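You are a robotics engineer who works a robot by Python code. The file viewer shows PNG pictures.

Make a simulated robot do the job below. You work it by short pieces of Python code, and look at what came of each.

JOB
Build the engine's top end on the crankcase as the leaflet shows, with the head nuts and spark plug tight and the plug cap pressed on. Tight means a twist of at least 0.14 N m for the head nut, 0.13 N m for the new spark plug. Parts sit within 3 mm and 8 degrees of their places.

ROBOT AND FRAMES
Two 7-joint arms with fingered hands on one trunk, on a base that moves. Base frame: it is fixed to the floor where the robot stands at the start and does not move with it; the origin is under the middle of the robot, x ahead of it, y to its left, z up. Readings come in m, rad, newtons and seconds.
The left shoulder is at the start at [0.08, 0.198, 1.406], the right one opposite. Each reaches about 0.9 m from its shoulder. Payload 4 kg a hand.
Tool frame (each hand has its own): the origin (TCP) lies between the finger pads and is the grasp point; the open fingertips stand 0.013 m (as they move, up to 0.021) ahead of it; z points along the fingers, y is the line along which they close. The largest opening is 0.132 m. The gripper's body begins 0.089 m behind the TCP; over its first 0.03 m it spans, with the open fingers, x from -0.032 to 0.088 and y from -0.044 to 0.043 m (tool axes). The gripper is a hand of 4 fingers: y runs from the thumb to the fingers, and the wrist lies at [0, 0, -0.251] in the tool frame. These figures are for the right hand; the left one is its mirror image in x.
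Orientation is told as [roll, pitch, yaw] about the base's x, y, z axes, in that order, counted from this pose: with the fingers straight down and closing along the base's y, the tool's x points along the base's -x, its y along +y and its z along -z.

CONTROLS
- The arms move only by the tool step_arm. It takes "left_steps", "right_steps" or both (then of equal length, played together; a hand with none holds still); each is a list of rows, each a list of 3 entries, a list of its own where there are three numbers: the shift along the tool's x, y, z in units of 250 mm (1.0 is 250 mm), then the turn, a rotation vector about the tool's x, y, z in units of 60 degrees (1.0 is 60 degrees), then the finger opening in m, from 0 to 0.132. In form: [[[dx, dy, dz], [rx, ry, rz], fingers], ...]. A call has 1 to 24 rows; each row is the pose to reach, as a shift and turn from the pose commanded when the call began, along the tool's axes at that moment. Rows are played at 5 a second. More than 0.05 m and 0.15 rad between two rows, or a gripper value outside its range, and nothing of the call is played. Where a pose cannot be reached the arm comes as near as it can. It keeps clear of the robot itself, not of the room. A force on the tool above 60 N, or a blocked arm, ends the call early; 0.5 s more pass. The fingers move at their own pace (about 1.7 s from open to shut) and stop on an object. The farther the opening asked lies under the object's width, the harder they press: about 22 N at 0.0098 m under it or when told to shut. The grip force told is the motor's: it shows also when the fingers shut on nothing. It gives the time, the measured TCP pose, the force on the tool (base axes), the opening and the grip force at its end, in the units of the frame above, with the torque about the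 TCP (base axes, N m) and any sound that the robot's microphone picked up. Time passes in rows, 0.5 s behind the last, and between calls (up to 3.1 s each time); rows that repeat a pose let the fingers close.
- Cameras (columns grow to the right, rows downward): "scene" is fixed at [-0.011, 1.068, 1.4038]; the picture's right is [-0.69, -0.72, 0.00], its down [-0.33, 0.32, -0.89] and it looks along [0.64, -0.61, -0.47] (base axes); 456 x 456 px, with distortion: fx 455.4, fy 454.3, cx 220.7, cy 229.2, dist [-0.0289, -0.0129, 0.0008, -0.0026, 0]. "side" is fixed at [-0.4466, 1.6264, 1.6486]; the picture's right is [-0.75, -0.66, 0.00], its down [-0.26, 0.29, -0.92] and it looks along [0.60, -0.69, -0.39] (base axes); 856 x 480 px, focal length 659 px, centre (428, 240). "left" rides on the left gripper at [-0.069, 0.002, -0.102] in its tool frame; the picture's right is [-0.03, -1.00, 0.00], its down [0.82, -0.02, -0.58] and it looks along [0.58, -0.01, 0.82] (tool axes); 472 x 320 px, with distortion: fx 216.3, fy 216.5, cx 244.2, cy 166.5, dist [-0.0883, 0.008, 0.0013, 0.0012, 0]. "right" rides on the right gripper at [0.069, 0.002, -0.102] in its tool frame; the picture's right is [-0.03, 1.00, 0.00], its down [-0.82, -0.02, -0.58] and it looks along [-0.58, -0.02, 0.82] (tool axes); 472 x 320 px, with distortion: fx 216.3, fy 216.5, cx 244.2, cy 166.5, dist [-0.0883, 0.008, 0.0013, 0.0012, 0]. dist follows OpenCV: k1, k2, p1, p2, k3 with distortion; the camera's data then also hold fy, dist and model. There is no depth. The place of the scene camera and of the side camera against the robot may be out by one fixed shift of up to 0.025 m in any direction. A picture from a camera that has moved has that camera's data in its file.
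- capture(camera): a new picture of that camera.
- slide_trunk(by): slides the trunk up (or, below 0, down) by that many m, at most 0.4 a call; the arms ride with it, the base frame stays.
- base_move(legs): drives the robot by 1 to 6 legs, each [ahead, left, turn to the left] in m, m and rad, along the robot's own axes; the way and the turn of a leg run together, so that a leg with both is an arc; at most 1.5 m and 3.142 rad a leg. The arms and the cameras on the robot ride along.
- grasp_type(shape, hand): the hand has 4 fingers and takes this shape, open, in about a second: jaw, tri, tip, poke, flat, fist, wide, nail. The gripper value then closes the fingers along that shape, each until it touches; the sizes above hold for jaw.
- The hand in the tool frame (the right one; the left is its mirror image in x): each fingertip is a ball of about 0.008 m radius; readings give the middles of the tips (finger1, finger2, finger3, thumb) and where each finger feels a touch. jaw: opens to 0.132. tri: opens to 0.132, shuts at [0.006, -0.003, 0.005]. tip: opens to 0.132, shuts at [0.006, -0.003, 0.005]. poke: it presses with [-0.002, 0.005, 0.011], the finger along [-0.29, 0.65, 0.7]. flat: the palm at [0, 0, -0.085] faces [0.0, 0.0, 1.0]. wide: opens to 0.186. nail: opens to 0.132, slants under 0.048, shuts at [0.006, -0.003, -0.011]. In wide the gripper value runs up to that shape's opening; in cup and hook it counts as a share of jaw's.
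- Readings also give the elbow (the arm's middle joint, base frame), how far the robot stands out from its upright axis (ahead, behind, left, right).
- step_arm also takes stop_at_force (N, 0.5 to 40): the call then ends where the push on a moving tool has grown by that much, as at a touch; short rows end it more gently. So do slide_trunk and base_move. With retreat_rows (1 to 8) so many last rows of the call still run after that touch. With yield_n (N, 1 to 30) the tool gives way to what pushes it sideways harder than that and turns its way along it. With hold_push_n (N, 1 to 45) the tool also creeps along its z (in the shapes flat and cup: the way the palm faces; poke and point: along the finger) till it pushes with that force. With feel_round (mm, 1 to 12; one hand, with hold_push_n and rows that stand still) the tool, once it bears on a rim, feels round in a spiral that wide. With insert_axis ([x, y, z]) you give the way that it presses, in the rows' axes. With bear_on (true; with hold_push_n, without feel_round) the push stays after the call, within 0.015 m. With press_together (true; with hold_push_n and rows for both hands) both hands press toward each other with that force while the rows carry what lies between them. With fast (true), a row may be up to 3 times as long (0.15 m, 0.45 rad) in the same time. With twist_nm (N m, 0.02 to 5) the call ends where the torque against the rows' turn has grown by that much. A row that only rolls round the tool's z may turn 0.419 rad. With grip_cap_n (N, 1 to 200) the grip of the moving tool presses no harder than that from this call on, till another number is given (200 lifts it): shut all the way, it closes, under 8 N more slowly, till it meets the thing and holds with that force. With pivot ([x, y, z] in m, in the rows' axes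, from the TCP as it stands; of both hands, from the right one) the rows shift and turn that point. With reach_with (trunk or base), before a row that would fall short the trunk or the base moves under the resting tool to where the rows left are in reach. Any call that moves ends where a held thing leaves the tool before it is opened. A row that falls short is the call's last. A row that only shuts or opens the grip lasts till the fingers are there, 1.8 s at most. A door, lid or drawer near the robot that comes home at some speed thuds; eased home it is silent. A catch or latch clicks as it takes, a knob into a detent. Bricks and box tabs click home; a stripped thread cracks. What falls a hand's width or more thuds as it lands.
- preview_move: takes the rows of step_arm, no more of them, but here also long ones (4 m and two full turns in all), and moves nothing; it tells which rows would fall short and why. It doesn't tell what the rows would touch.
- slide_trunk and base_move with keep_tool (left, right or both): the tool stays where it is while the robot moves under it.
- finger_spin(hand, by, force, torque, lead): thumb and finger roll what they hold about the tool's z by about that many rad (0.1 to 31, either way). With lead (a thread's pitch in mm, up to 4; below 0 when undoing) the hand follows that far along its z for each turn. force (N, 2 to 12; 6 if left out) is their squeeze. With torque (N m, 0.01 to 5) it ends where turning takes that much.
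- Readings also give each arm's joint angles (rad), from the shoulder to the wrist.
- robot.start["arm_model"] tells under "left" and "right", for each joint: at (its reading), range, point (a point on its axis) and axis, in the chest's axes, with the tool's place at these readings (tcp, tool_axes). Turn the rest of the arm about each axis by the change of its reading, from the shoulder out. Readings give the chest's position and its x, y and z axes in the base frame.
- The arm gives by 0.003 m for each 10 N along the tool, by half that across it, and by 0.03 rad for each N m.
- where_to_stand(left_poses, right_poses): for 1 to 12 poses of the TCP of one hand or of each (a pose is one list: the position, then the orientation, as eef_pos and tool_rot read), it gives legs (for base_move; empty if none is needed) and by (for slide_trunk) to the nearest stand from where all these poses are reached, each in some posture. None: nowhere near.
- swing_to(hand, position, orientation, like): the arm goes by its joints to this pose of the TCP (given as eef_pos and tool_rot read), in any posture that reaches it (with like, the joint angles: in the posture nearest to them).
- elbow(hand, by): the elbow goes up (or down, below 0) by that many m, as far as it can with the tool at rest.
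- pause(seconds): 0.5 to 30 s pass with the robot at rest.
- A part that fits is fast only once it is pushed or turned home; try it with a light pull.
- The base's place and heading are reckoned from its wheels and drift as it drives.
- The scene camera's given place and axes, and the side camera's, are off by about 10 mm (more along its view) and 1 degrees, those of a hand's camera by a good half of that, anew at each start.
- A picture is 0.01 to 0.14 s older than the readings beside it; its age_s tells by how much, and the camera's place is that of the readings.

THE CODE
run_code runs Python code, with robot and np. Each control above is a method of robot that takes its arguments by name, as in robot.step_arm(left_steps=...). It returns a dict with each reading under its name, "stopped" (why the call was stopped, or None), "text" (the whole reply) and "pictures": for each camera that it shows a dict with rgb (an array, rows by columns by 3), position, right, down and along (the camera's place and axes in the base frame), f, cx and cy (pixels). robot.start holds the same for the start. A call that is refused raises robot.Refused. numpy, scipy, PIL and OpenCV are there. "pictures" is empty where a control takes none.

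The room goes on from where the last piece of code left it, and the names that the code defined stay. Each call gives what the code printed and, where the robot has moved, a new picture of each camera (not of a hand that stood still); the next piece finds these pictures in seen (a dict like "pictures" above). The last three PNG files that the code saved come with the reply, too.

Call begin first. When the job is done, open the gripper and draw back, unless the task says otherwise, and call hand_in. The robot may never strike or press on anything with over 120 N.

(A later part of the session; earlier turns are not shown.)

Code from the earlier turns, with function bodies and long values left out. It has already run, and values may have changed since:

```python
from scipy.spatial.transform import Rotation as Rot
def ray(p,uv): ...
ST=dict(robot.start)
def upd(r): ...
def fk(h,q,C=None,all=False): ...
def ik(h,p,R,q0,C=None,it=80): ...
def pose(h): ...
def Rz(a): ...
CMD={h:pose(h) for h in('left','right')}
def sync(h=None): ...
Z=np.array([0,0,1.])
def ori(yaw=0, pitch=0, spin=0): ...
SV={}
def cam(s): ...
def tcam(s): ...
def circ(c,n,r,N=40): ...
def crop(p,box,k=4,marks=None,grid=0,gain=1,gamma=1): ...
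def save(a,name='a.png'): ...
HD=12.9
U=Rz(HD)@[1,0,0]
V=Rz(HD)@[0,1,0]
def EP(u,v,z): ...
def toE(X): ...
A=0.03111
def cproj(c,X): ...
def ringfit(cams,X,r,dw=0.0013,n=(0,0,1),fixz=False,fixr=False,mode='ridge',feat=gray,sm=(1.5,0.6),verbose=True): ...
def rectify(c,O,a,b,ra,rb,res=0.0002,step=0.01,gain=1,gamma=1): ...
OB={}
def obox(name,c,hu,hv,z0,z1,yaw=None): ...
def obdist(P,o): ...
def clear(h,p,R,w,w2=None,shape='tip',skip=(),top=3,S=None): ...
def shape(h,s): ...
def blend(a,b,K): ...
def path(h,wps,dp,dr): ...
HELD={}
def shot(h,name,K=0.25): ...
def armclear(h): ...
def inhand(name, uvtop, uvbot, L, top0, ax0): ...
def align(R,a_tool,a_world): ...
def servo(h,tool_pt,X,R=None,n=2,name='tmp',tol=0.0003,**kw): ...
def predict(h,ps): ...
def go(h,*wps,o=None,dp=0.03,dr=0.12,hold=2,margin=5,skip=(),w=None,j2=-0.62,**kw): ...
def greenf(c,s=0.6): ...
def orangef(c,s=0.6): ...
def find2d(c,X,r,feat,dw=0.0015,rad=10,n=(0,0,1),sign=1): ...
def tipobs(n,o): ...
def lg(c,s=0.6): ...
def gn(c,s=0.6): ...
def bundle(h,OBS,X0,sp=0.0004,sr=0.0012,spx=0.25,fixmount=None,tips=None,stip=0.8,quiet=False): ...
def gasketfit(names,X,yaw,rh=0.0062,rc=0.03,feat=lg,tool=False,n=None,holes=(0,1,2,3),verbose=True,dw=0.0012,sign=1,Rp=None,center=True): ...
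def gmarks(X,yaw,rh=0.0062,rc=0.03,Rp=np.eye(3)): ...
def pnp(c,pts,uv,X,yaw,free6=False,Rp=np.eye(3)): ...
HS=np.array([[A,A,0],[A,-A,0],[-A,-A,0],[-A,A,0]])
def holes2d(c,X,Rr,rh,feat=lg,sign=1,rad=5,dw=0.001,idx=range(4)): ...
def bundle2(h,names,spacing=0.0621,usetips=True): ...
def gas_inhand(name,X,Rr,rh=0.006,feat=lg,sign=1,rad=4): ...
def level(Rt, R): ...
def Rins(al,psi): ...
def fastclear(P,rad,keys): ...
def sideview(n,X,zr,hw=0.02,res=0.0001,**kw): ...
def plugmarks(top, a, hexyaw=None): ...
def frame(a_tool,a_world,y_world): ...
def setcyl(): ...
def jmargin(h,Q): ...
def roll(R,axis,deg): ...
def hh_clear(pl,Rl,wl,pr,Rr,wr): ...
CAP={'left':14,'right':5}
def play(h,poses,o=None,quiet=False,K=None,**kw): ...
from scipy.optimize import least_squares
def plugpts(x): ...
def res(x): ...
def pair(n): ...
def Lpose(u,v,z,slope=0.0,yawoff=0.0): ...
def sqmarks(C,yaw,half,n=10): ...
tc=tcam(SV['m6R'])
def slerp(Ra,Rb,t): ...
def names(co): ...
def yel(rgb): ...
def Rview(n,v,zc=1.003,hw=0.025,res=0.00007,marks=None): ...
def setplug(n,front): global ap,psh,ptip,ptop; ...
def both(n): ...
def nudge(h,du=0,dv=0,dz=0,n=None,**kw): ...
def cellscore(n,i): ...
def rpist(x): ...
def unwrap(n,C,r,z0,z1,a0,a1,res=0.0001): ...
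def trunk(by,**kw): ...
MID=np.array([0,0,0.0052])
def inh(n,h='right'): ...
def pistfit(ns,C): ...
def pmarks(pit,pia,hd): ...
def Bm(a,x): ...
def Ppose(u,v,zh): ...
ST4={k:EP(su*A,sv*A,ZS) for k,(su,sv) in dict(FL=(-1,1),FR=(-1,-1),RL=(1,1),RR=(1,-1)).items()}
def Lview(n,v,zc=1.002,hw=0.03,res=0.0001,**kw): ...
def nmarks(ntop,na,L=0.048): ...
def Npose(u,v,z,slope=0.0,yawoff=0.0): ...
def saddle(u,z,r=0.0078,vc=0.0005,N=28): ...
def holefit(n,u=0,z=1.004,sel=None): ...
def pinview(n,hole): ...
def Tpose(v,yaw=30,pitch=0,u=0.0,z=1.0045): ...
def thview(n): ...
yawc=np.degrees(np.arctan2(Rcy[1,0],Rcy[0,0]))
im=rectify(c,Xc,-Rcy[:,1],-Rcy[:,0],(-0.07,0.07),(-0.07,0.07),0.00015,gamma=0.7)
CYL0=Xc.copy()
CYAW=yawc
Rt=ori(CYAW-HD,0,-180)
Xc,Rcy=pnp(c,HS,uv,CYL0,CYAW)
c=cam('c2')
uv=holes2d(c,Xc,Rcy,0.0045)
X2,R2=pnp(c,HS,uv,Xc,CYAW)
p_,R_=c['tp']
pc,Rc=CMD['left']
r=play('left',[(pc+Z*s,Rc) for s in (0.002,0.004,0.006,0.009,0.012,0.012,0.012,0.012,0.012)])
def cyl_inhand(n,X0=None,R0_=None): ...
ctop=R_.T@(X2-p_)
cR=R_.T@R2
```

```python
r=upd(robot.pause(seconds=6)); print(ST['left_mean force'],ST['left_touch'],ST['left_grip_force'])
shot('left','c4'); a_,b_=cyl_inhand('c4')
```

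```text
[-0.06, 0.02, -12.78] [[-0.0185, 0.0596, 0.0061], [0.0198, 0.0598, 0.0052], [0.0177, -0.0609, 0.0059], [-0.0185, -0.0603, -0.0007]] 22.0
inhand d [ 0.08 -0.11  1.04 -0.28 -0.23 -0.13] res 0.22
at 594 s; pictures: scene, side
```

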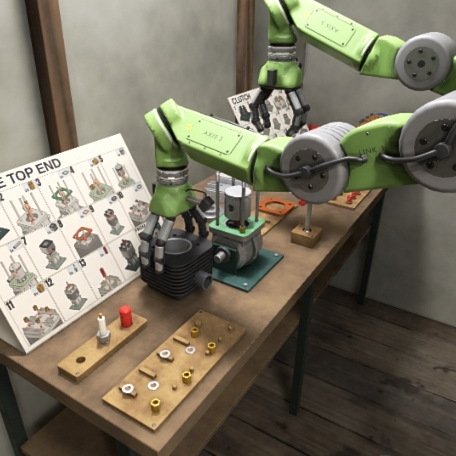

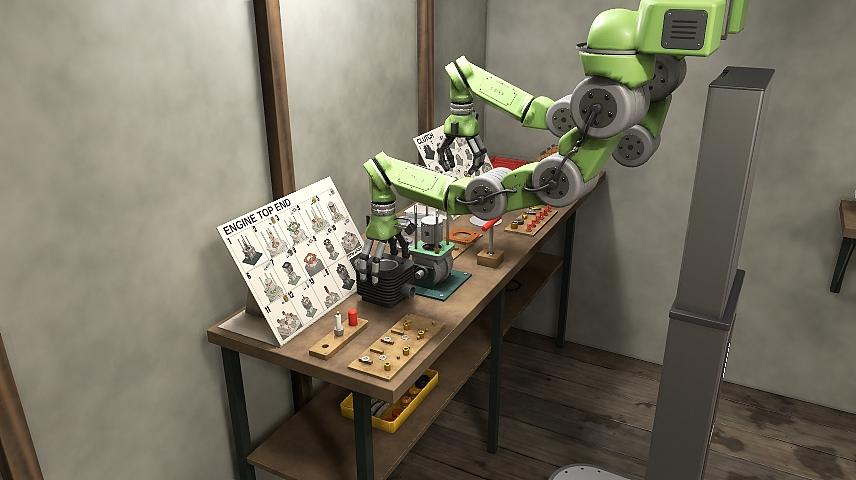

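```python
ctop,cR=a_,b_
out=[]; T_=EP(0,-0.02,1.078)
for az in (-45,-25,0,20):
 for el in (-12,-5):
  for d in (0.2,0.23):
   for pyy in (235,265):
    for pxx in (180,215,250,290):
      for rl in (-20,0,20,35):
        dirt=np.ravel(ray(tc,(pxx,pyy))[1]); dirt=dirt/np.linalg.norm(dirt)
        hd=V*np.cos(np.radians(az))-U*np.sin(np.radians(az))
        vd=hd*np.cos(np.radians(el))-Z*np.sin(np.radians(el))
        Ra=frame(dirt,vd,np.cross(hd,Z))
        if Ra[2,2]>0: Ra=frame(dirt,vd,-np.cross(hd,Z))
        R=Rot.from_rotvec(vd*np.radians(rl)).as_matrix()@Ra
        p=T_-d*vd-R@tc['position']
        q,e=ik('right',p,R,[0.05,0.4,0.7,0.6,2.5,2.4,-1.0],it=25)
        if e>0.001: continue
        c_=clear('right',p,R,0.1)[0]
        if c_[0]<15: continue
        out.append((round(jmargin('right',q[None]),2),az,el,d,pyy,pxx,rl,c_,q.round(2),toE(p).round(3),p,R))
out.sort(key=lambda x:-x[0])
for x in out[:20]: print(x[:10])
```

```text
Traceback (most recent call last):
  File "code180", line 17, in <module>
    q,e=ik('right',p,R,[0.05,0.4,0.7,0.6,2.5,2.4,-1.0],it=25)
        ~~^^^^^^^^^^^^^^^^^^^^^^^^^^^^^^^^^^^^^^^^^^^^^^^^^^^
  File "code4", line 25, in ik
    T,pts,axs=fk(h,q,C,True)
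              ~~^^^^^^^^^^^^
  File "code4", line 14, in fk
    m=AM[h]; T=np.eye(4) if C is not False and False else (chestT() if C is None else C).copy(); pts=[];axs=[]
                                                           ~~~~~~^^
  File "code4", line 12, in chestT
    A=np.array(ST['chest axes']).T; U,_,Vt=np.linalg.svd(A); return T_(U@Vt,ST['chest position'])
                                                                    ~~^^^^^^^^^^^^^^^^^^^^^^^^^^^
TypeError: 'numpy.ndarray' object is not callable
at 594 s; pictures: none, as the robot has not moved
```

```python
TGT=EP(0,-0.02,1.078)
def T_(R,p):
    T=np.eye(4); T[:3,:3]=R; T[:3,3]=p; return T
print(fk('right',ST['right_joint angles'])[:3,3],ST['right_eef_pos'])
out=[]
for az in (-45,-25,0,20):
 for el in (-12,-5):
  for d in (0.2,0.23):
   for pyy in (235,265):
    for pxx in (180,215,250,290):
      for rl in (-20,0,20,35):
        dirt=np.ravel(ray(tc,(pxx,pyy))[1]); dirt=dirt/np.linalg.norm(dirt)
        hd=V*np.cos(np.radians(az))-U*np.sin(np.radians(az))
        vd=hd*np.cos(np.radians(el))-Z*np.sin(np.radians(el))
        Ra=frame(dirt,vd,np.cross(hd,Z))
        if Ra[2,2]>0: Ra=frame(dirt,vd,-np.cross(hd,Z))
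        R=Rot.from_rotvec(vd*np.radians(rl)).as_matrix()@Ra
        p=TGT-d*vd-R@tc['position']
        q,e=ik('right',p,R,[0.05,0.4,0.7,0.6,2.5,2.4,-1.0],it=25)
        if e>0.001: continue
        c_=clear('right',p,R,0.1)[0]
        if c_[0]<15: continue
        out.append((round(jmargin('right',q[None]),2),az,el,d,pyy,pxx,rl,c_,q.round(2),toE(p).round(3),p,R))
out.sort(key=lambda x:-x[0])
for x in out[:20]: print(x[:10])
```

```text
[0.6315 0.2432 1.1278] [0.6312, 0.2452, 1.1283]
(0.24, 0, -5, 0.23, 265, 290, 35, (45.2, 'wrench'), array([ 0.14,  0.89,  0.24,  0.27,  2.61,  2.59, -0.85]), array([-0.014, -0.137,  1.006]))
(0.23, 0, -5, 0.2, 265, 290, 35, (43.7, 'deck'), array([ 0.09,  0.82,  0.31,  0.31,  2.63,  2.61, -0.8 ]), array([-0.014, -0.107,  1.008]))
(0.23, 0, -5, 0.23, 265, 250, 20, (33.0, 'wrench'), array([ 0.16,  0.53,  0.63,  0.43,  2.63,  2.62, -1.05]), array([-0.014, -0.134,  1.011]))
(0.21, 20, -5, 0.2, 265, 180, 0, (21.0, 'RR'), array([ 0.07,  0.66,  0.58,  0.31,  2.66,  2.47, -1.62]), array([ 0.005, -0.111,  1.012]))
(0.2, 0, -5, 0.2, 265, 250, 20, (41.7, 'wrench'), array([ 0.1 ,  0.5 ,  0.64,  0.48,  2.67,  2.61, -0.98]), array([-0.014, -0.105,  1.014]))
(0.19, 20, -5, 0.23, 265, 180, 0, (47.5, 'wrench'), array([ 0.11,  0.79,  0.45,  0.25,  2.67,  2.41, -1.65]), array([ 0.015, -0.139,  1.009]))
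(0.17, 0, -5, 0.2, 235, 250, 35, (37.3, 'RR'), array([ 0.13,  0.88,  0.28,  0.22,  2.68,  2.69, -1.01]), array([-0.02 , -0.1  ,  1.031]))
(0.17, 0, -5, 0.23, 235, 250, 35, (63.0, 'wrench'), array([ 0.18,  0.99,  0.15,  0.2 ,  2.66,  2.68, -1.07]), array([-0.02 , -0.13 ,  1.029]))
(0.17, 20, -5, 0.2, 235, 180, 0, (17.1, 'RR'), array([ 0.09,  0.8 ,  0.47,  0.2 ,  2.69,  2.52, -1.7 ]), array([ 0.001, -0.108,  1.027]))
(0.16, 0, -12, 0.23, 265, 215, 20, (17.9, 'wrench'), array([ 0.18,  0.61,  0.54,  0.31,  2.7 ,  2.63, -1.29]), array([-0.03 , -0.127,  1.003]))
(0.16, 0, -5, 0.2, 265, 215, 20, (35.5, 'RR'), array([ 0.1 ,  0.5 ,  0.7 ,  0.36,  2.58,  2.71, -1.21]), array([-0.03 , -0.105,  1.019]))
(0.16, 0, -5, 0.2, 265, 250, 35, (41.2, 'deck'), array([ 0.09,  0.86,  0.33,  0.2 ,  2.56,  2.7 , -1.04]), array([-0.029, -0.105,  1.019]))
(0.15, 0, -12, 0.23, 265, 180, 20, (19.0, 'wrench'), array([ 0.18,  0.63,  0.59,  0.19,  2.6 ,  2.71, -1.51]), array([-0.045, -0.131,  1.008]))
(0.15, 0, -5, 0.23, 265, 215, 20, (33.4, 'wrench'), array([ 0.15,  0.54,  0.69,  0.31,  2.54,  2.71, -1.29]), array([-0.03 , -0.135,  1.017]))
(0.15, 0, -5, 0.23, 265, 290, 20, (36.4, 'wrench'), array([ 0.16,  0.53,  0.56,  0.53,  2.71,  2.51, -0.8 ]), array([ 0.003, -0.137,  1.004]))
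(0.14, 0, -12, 0.2, 265, 180, 20, (28.1, 'wrench'), array([ 0.12,  0.57,  0.65,  0.24,  2.63,  2.73, -1.45]), array([-0.045, -0.101,  1.014]))
(0.14, 0, -5, 0.23, 265, 250, 35, (50.7, 'wrench'), array([ 0.14,  0.94,  0.24,  0.18,  2.54,  2.69, -1.1 ]), array([-0.029, -0.135,  1.017]))
(0.14, 20, -5, 0.23, 235, 180, 0, (46.8, 'RR'), array([ 0.14,  0.99,  0.23,  0.17,  2.72,  2.45, -1.72]), array([ 0.011, -0.136,  1.024]))
(0.13, -25, -5, 0.23, 265, 290, 35, (36.0, 'wrench'), array([ 0.22,  0.14,  0.75,  0.85,  2.74,  2.71, -0.41]), array([-0.062, -0.12 ,  1.006]))
(0.13, 0, -12, 0.2, 265, 215, 20, (26.6, 'RR'), array([ 0.13,  0.56,  0.58,  0.37,  2.73,  2.64, -1.22]), array([-0.03 , -0.098,  1.009]))
at 594 s; pictures: none, as the robot has not moved
```

```python
x=[x for x in out if x[1:7]==(0,-5,0.23,265,250,20)][0]; pW,RW=x[10],x[11]
pc,Rc=CMD['right']; CAP['right']=200
r=play('right',[(pc,Rc)]*2,o=0.1,quiet=True)
r=go('right',(pW+Z*0.06-V*0.01,slerp(Rc,RW,0.55)),(pW,RW),margin=10)
shot('right','c5R')
cbot=ctop+0.09*cR@np.array([0,0,-1.])
def Cpose(u,v,zb,yaw=0.0):
    R=Rz(HD+yaw)@cR.T; return EP(u,v,zb)-R@cbot,R
HELD['left']=np.array([np.r_[ctop+cR@np.array([a,b,-s]),0.01] for a in(-.05,0,.05) for b in(-.05,0,.05) for s in (0.01,0.045,0.08)]+[np.r_[ctop+cR@np.array([-0.075,0,-0.055]),0.017]])
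for k in ('cyl','stub'): OB.pop(k)
pc,Rc=CMD['left']
p,R=Cpose(0,0,1.092)
wps=[(pc+V*0.012+Z*0.03,Rc),(pc*[1,1,0]+V*0.012+Z*p[2],Rc),(p,R)]
Q,e=predict('left',path('left',wps,0.02,0.12)); print(Q[::3].round(2),Q[-1].round(2),e,hh_clear(p,R,0.12,*pose('right'),0.1))
r=go('left',*wps,dp=0.018,margin=6)
shot('left','c5'); ctop,cR=cyl_inhand('c5')
```

```text
pred q [ 0.16  0.53  0.72  0.29  2.7   2.53 -1.01] err 0.0001
R t=602.0 p=[0.6052 0.2871 1.0104] rpy=[ 24.  -32.4  90.7] F=[0.55, -0.13, -0.1] M=[0.0, -0.01, 0.03] w=0.0947 g=0.0 dcmd=[-0.2 -0.4 -0.7] q=[ 0.16  0.53  0.74  0.26  2.71  2.51 -1.  ] cz=1.42 | left_touch: [[-0.0184, 0.0594, 0.0065], [0.0191, 0.0612, 0.0059], [0.0186, -0.0592, 0.0059], [-0.0189, -0.0604, -0.0012]] | stops so far: 2
[[-0.11  0.45  0.54  0.71  0.71 -2.09 -0.8 ]
 [-0.1   0.42  0.68  0.71  0.82 -2.28 -0.7 ]
 [-0.1   0.42  0.83  0.65  0.95 -2.45 -0.57]
 [-0.1   0.45  0.99  0.54  1.07 -2.6  -0.45]
 [-0.1   0.53  1.12  0.37  1.17 -2.72 -0.35]
 [-0.2   0.48  1.21  0.34  1.16 -2.71 -0.23]
 [-0.31  0.46  1.25  0.3   1.14 -2.69 -0.12]
 [-0.41  0.48  1.25  0.27  1.11 -2.66 -0.02]] [-0.41  0.48  1.25  0.27  1.11 -2.66 -0.02] 4.735056499460001e-06 99.5
  pred q [-0.41  0.48  1.25  0.27  1.11 -2.66 -0.02] err 0.0
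L t=608.3 p=[0.5887 0.4224 1.171 ] rpy=[  -0.5   -0.5 -166.9] F=[-0.01, -0.15, -12.65] M=[-0.02, -0.03, 0.0] w=0.117 g=21.7 dcmd=[-1.2  0.9 -1.1] q=[-0.41  0.47  1.29  0.2   1.05 -2.59 -0.08] cz=1.4241 | left_touch: [[-0.018, 0.0589, 0.0057], [0.0196, 0.0591, 0.0059], [0.0187, -0.0589, 0.0057], [-0.0183, -0.061, 0.0001]] | stops so far: 2
inhand d [ 0.14 -0.11  0.22  0.15  0.37  0.07] res 0.3
at 608 s; pictures: scene, right, left, side
```

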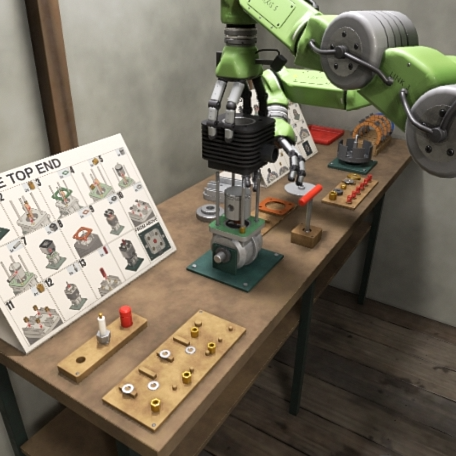

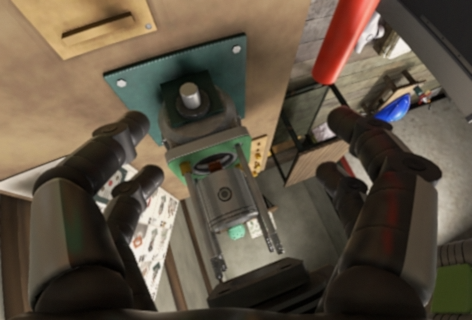

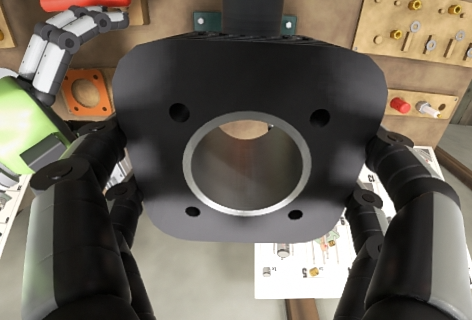

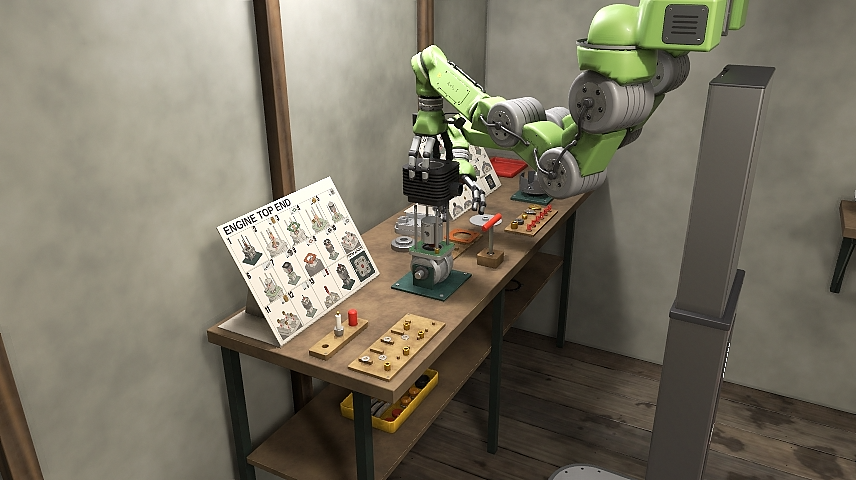

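```python
cR=Rot.from_matrix([cR,R_.T@R2]).mean().as_matrix() if False else cR
cR0=np.diag([1.,-1,-1]); print(Rot.from_matrix(cR0.T@cR).as_rotvec(degrees=True))
cR=cR0@Rot.from_rotvec(0.5*Rot.from_matrix(cR0.T@cR).as_rotvec()*[1,1,2]).as_matrix()
cbot=ctop+0.09*cR@np.array([0,0,-1.])
servo('left',cbot,EP(0,0,1.083),Cpose(0,0,1.083)[1],n=3,name='c6')
shot('right','c6R')
def cview(n):
    cr=cam(n+'R'); p_,R_=cam(n)['tp']; Cb=p_+R_@cbot; Rw=R_@cR; print('bottom',toE(Cb).round(4),Rot.from_matrix(Rz(HD).T@Rw).as_rotvec(degrees=True).round(2))
    im=rectify(cr,EP(0,-A,1.078),U,-Z,(-0.075,0.075),(-0.04,0.035),0.000125,step=0.01,gamma=0.55)
    return im
save(cview('c6'),'a.png')
c=tcam('c6'); mk=np.vstack([circ(ctop,cR[:,2],0.0285),circ(cbot,cR[:,2],0.0285,80)])
save(crop(SV['c6'],(200,100,290,160),k=10,marks=cproj(c,mk),gamma=0.7),'b.png')
```

```text
[-0.1784  0.1578 -0.1111]
servo err est [ 0.1 -0.3  0.3] meas [ 0.3 -0.6  0.5] F [-0.8, 1.0, -12.3]
bottom [ 0.0001 -0.0003  1.0833] [-0.06 -0.1   0.02]
at 611 s; pictures: scene, left, side, a.png, b.png
```

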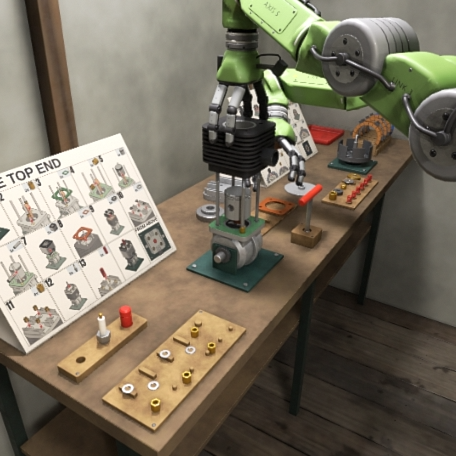

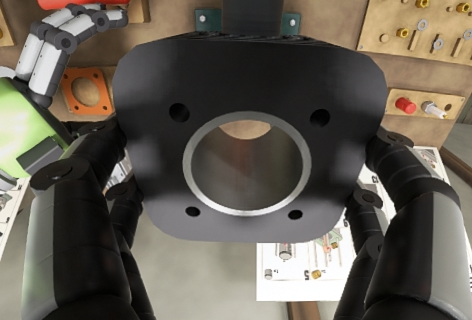

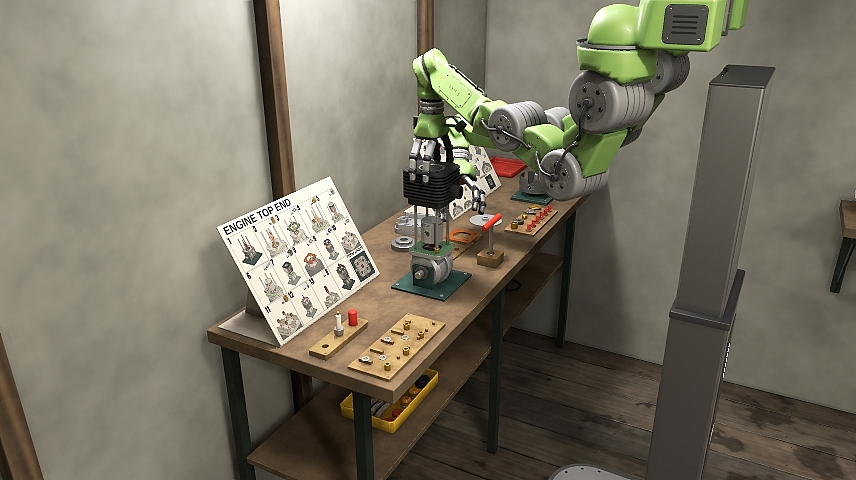

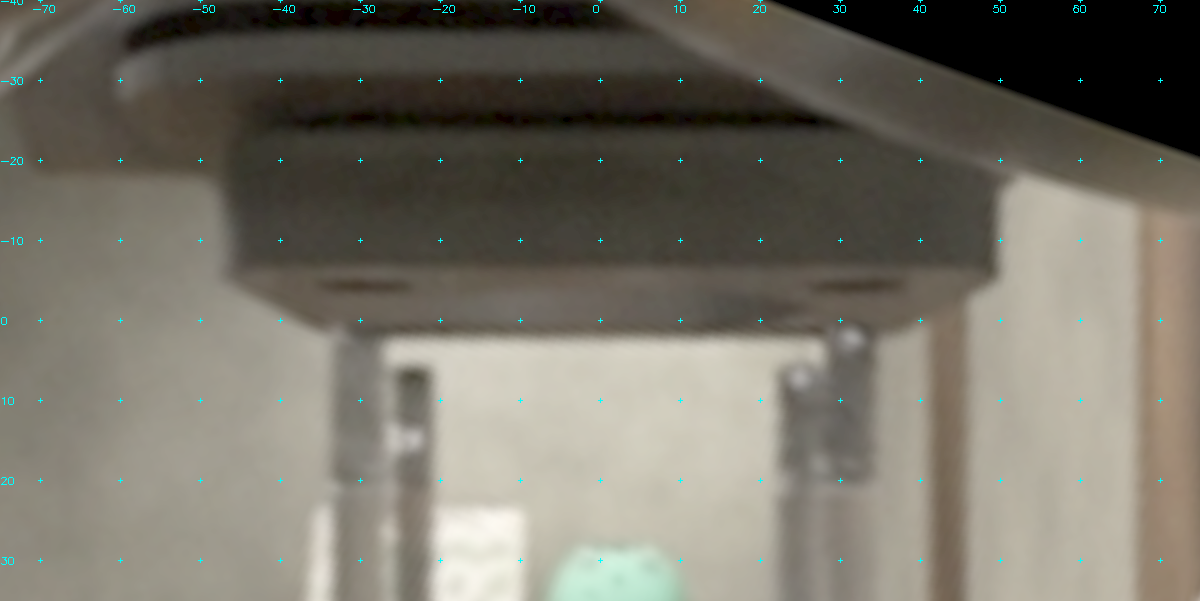

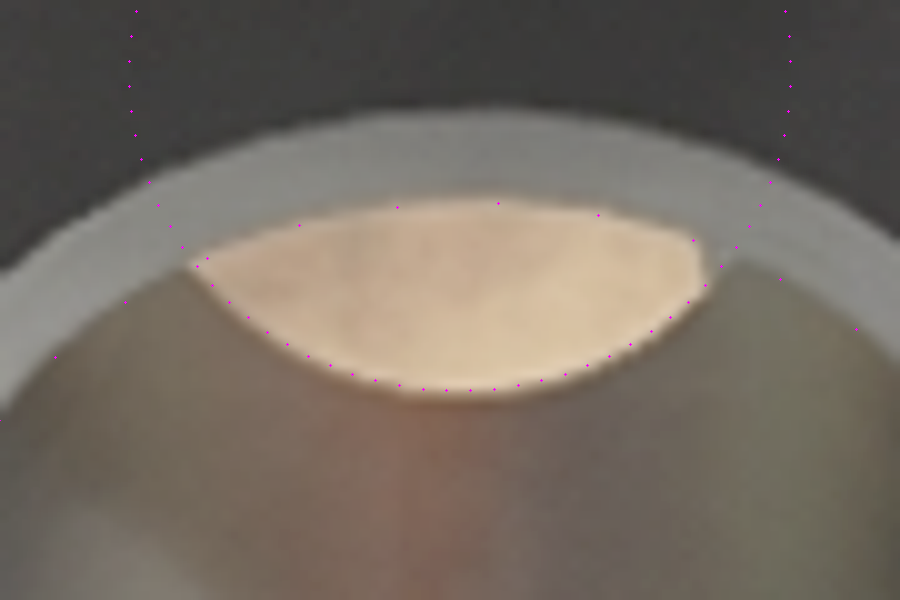

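```python
r=nudge('left',du=-0.0006,dv=0.0002,K=0,quiet=True)
r=nudge('left',dz=-0.035,n=18,stop_at_force=4,K=0.3); print(r['stopped'])
shot('left','c7'); shot('right','c7R'); a_,b_=cyl_inhand('c7')
save(cview('c7'),'a.png')
```

```text
L t=615.6 p=[0.59   0.4224 1.1302] rpy=[   0.     0.1 -166.8] F=[-0.14, 0.13, -13.27] M=[0.02, 0.0, 0.03] w=0.1169 g=21.9 dcmd=[0.8 1.3 1.6] q=[-0.41  0.38  1.22  0.35  1.   -2.52 -0.13] cz=1.4194 | left_touch: [[-0.0176, 0.0592, 0.0061], [0.0196, 0.0599, 0.0054], [0.0192, -0.06, 0.0057], [-0.0182, -0.0607, -0.0002]] | stops so far: 2
None
inhand d [ 0.03  0.03  0.11 -0.08  0.03  0.01] res 0.25
bottom [-0.0003  0.0001  1.0489] [-0.07 -0.06  0.06]
at 616 s; pictures: scene, left, side, a.png
```

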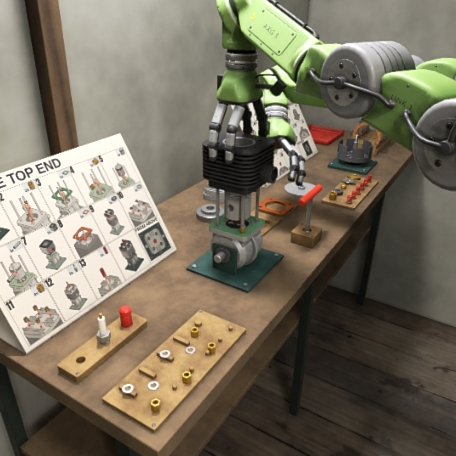

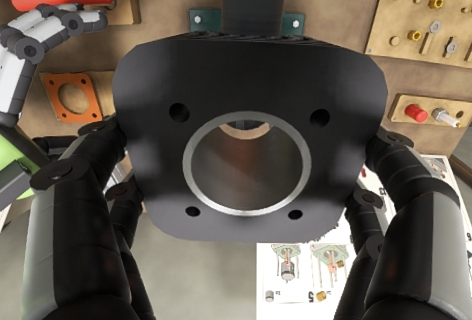

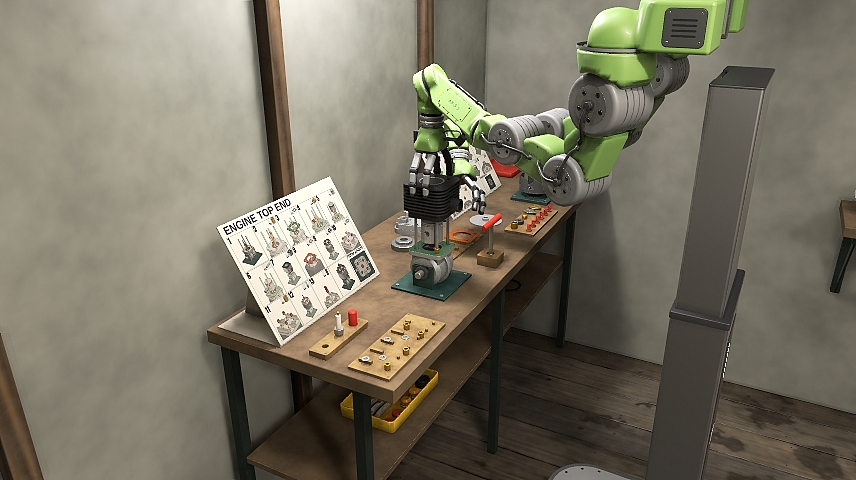

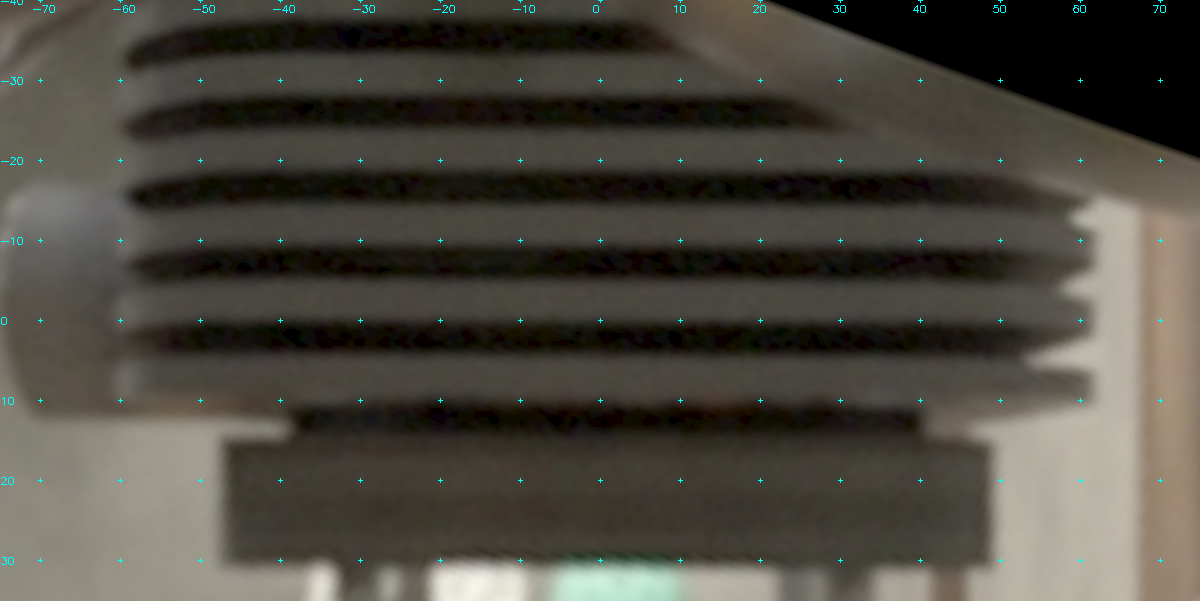

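```python
r=nudge('left',dz=-0.04,n=20,stop_at_force=5,K=0.3); print(r['stopped'])
shot('left','c8'); shot('right','c8R'); a_,b_=cyl_inhand('c8')
def cview(n,zc=1.0):
    cr=cam(n+'R'); p_,R_=cam(n)['tp']; Cb=p_+R_@cbot; Rw=R_@cR; print('bottom',toE(Cb).round(4),Rot.from_matrix(Rz(HD).T@Rw).as_rotvec(degrees=True).round(2))
    return rectify(cr,EP(0,-0.045,zc),U,-Z,(-0.075,0.075),(-0.04,0.05),0.00015,step=0.01,gamma=0.55)
save(cview('c8'),'a.png')
```

```text
L t=620.2 p=[0.5894 0.4208 1.0893] rpy=[   0.     0.1 -166.8] F=[0.29, 0.33, -12.6] M=[0.0, -0.05, 0.0] w=0.1169 g=21.9 dcmd=[-0.1 -0.7  0.1] q=[-0.41  0.34  1.13  0.43  0.92 -2.42 -0.2 ] cz=1.4194 | left_touch: [[-0.0184, 0.0588, 0.0051], [0.0194, 0.0595, 0.0062], [0.0195, -0.0607, 0.0065], [-0.0181, -0.061, -0.0014]] | stops so far: 2
None
inhand d [-0.08  0.06 -0.22 -0.17  0.58  0.13] res 0.44
bottom [-0.0003  0.0001  1.0087] [-0.07 -0.05  0.09]
at 620 s; pictures: scene, left, side, a.png
```

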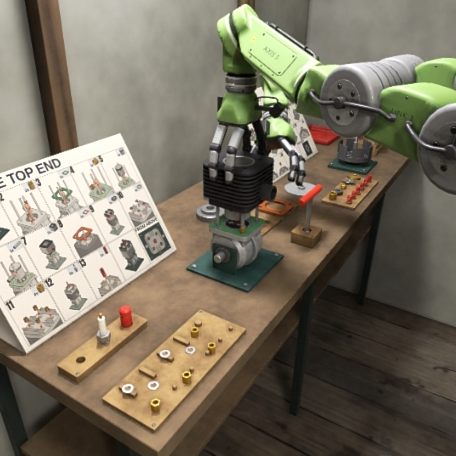

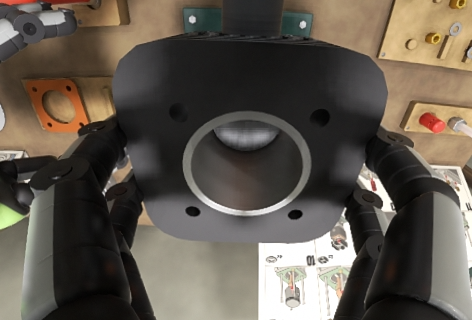

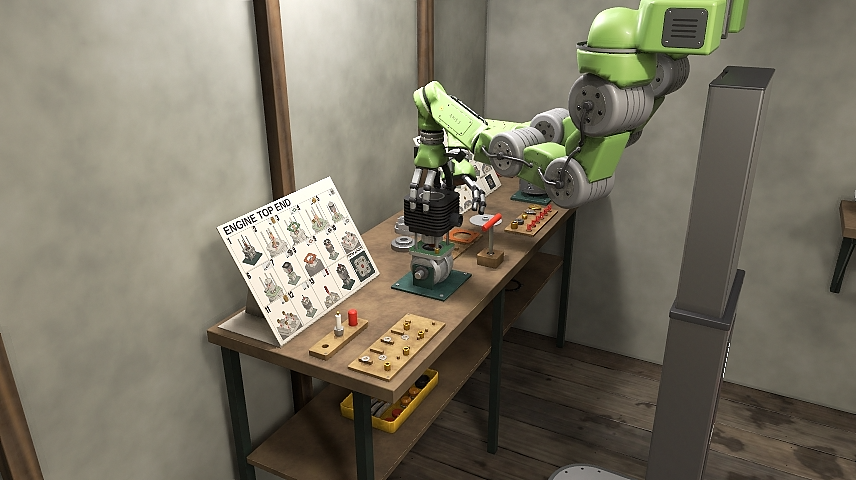

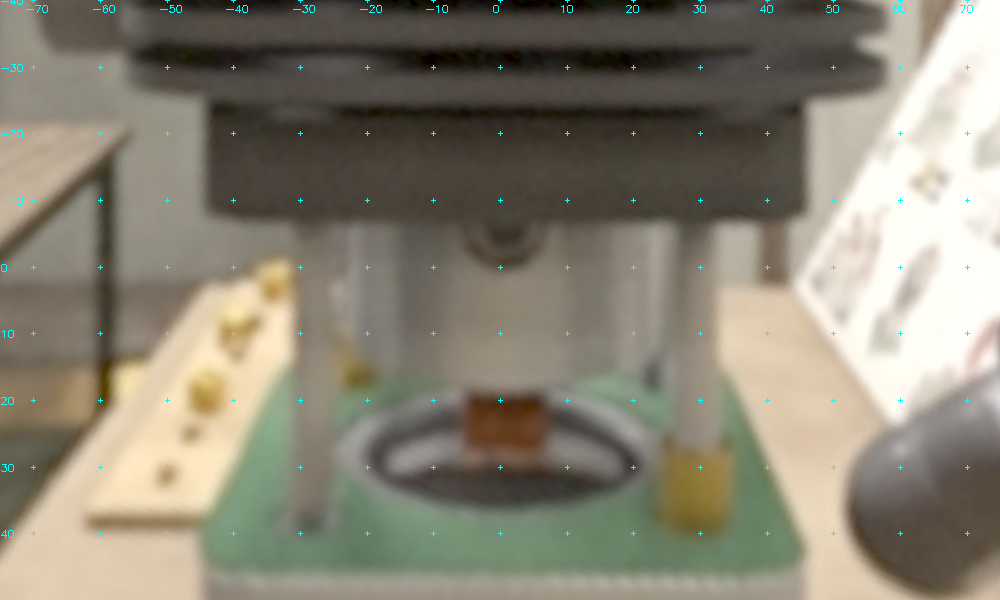

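```python
print(hh_clear(*Cpose(0,0,0.957),0.132,*pose('right'),0.1))
r=nudge('left',dz=-0.034,n=14,stop_at_force=5,K=0.3); print(r['stopped'])
if not r['stopped']:
    r=nudge('left',dz=-0.023,n=16,stop_at_force=9,K=0.3); print(r['stopped'])
shot('left','c9'); shot('right','c9R')
save(cview('c9',0.98),'a.png')
```

```text
44.9
L t=623.6 p=[0.5891 0.4223 1.0545] rpy=[   0.     0.1 -166.8] F=[0.16, -0.41, -12.63] M=[-0.01, -0.06, -0.05] w=0.1169 g=22.6 dcmd=[-0.3  0.9 -0.6] q=[-0.41  0.31  1.05  0.48  0.86 -2.33 -0.27] cz=1.4194 | left_touch: [[-0.0173, 0.0589, 0.0064], [0.019, 0.0601, 0.007], [0.0193, -0.0597, 0.0059], [-0.0184, -0.0607, -0.0006]] | stops so far: 2
None
L t=627.0 p=[0.5905 0.4202 1.0462] rpy=[  -0.9    1.8 -163.2] F=[-0.8, -0.8, 2.7] M=[0.19, 0.14, 0.57] w=0.111 g=21.7 dcmd=[ 1.2 -1.5 14.3] q=[-0.42  0.3   1.03  0.51  0.79 -2.27 -0.24] cz=1.4196 STOP: stopped in row 15 (left hand): the force on the tool changed by as much as was asked; the commanded pose now lies on the row's line, as far along as the tool got | stops so far: 2
stopped in row 15 (left hand): the force on the tool changed by as much as was asked; the commanded pose now lies on the row's line, as far along as the tool got
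bottom [ 0.0027 -0.      0.9657] [ 0.89 -1.76  3.82]
at 627 s; pictures: scene, left, side, a.png
```

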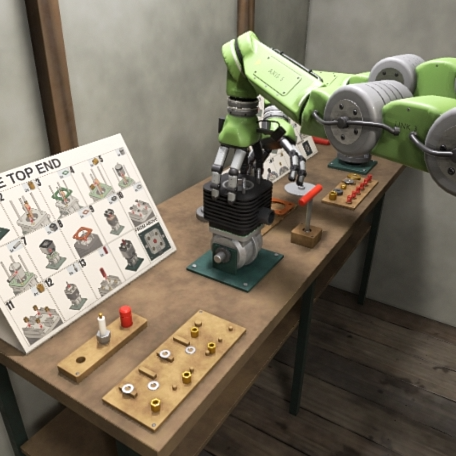

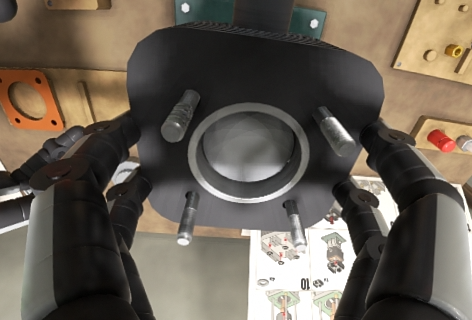

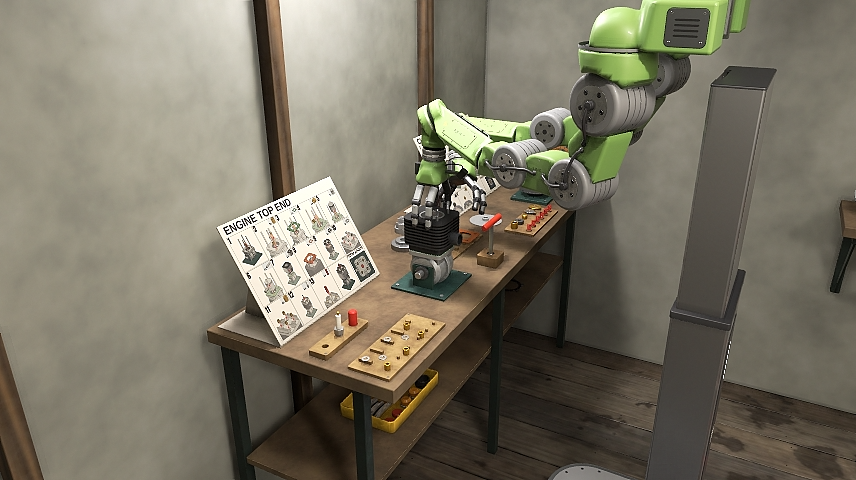

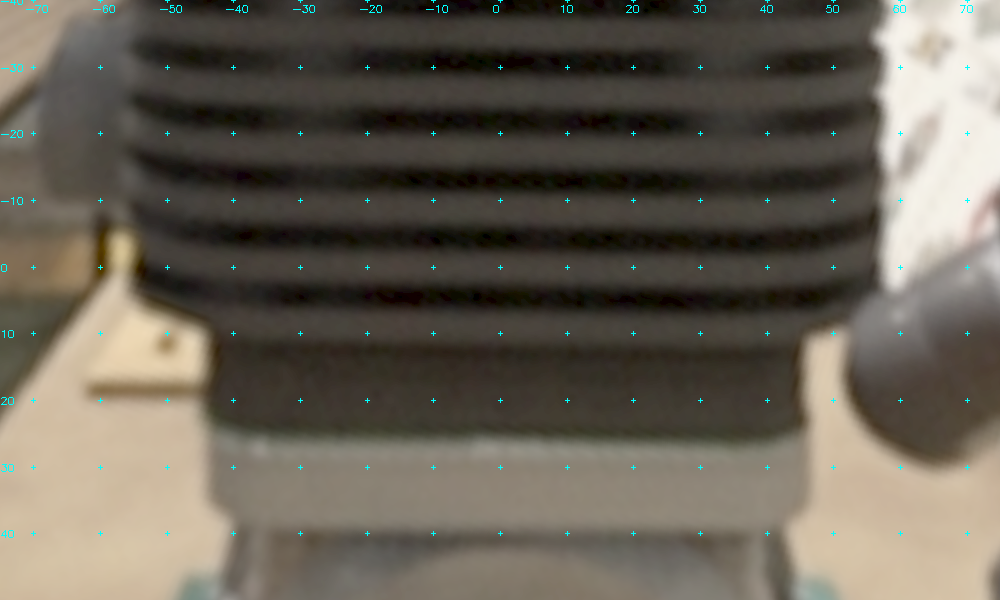

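```python
print(r['text'][:900]); print([ (k,r[k]) for k in r if 'sound' in k or 'heard' in k])
pc,Rc=CMD['left']
r=play('left',[(pc,Rc)]*4,o=0.132); HELD['left']=None
print(ST['left_fingertips'])
sync('left'); pc,Rc=CMD['left']
r=nudge('left',dz=0.06,n=12,stop_at_force=6); print(r['stopped'])
shot('left','c10'); shot('right','c10R')
c=cam('c10'); Xs=EP(0,0,1.0475)
save(crop(SV['c10'],(140,10,360,200),k=6,marks=cproj(c,np.vstack([sqmarks(Xs,HD,0.06),circ(Xs,Z,0.0285)]+[circ(ST4[k],Z,0.0032,10) for k in ST4])),gamma=0.7),'a.png')
x_=ringfit(['c10'],Xs,0.0309,mode='ridge',dw=0.0035,fixr=True); print(toE(x_[:3]))
```

```text
time: 627.0
left_eef_pos: [0.5905, 0.4202, 1.0462]
left_tool_rot: [-0.016, 0.032, -2.848]
left_force: [-0.8, -0.8, 2.7]
left_wrist_torque: [0.19, 0.14, 0.57]
left_gripper_width: 0.111
left_grip_force: 21.7
left_shape: jaw
left_fingertips: [[-0.0175, 0.0588, 0.0063], [0.0182, 0.0628, 0.0056], [0.0184, -0.0607, 0.0052], [-0.0198, -0.066, 0.0051]]
left_joint angles: [-0.421, 0.3, 1.026, 0.506, 0.794, -2.274, -0.237]
left_elbow: [0.2836, 0.4842, 1.2531]
right_eef_pos: [0.6062, 0.2863, 1.0102]
right_tool_rot: [0.417, -0.567, 1.584]
right_force: [0.0, -0.6, -0.3]
right_wrist_torque: [0.01, -0.02, 0.0]
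right_gripper_width: 0.0947
right_grip_force: 0.0
right_shape: tip
right_fingertips: [[0.0182, 0.0585, 0.0044], [-0.0181, 0.0572, 0.0047], [-0.0178, -0.0578, 0.0049], [0.0184, -0.0573, 0.0054]]
right_joint angles: [0.162, 0.532, 0.698, 0.307, 2.695, 2.536, -1.014]
right_elbow: [0.4036, 0.1495, 1.
[]
L t=628.6 p=[0.5898 0.4209 1.0388] rpy=[  -0.1    0.3 -166.8] F=[-0.1, -0.96, 1.31] M=[0.0, 0.0, 0.02] w=0.1318 g=0.0 dcmd=[-0.7  0.8 -7.2] q=[-0.41  0.31  1.    0.5   0.82 -2.28 -0.31] cz=1.4216 | stops so far: 2
[[-0.0183, 0.0742, 0.006], [0.0183, 0.0742, 0.0054], [0.0181, -0.0741, 0.0046], [-0.0192, -0.074, 0.004]]
L t=632.2 p=[0.5901 0.4206 1.097 ] rpy=[  -0.1    0.2 -166.8] F=[-0.09, -0.02, 0.02] M=[0.01, -0.01, 0.02] w=0.1318 g=0.1 dcmd=[ 0.3 -0.3 -1.8] q=[-0.41  0.35  1.15  0.39  0.92 -2.43 -0.2 ] cz=1.4216 | stops so far: 2
None
[0.5896 0.4212 1.0471 0.0309] [101.]
[-0.0001 -0.0006  1.0471]
at 632 s; pictures: scene, left, side, a.png
```

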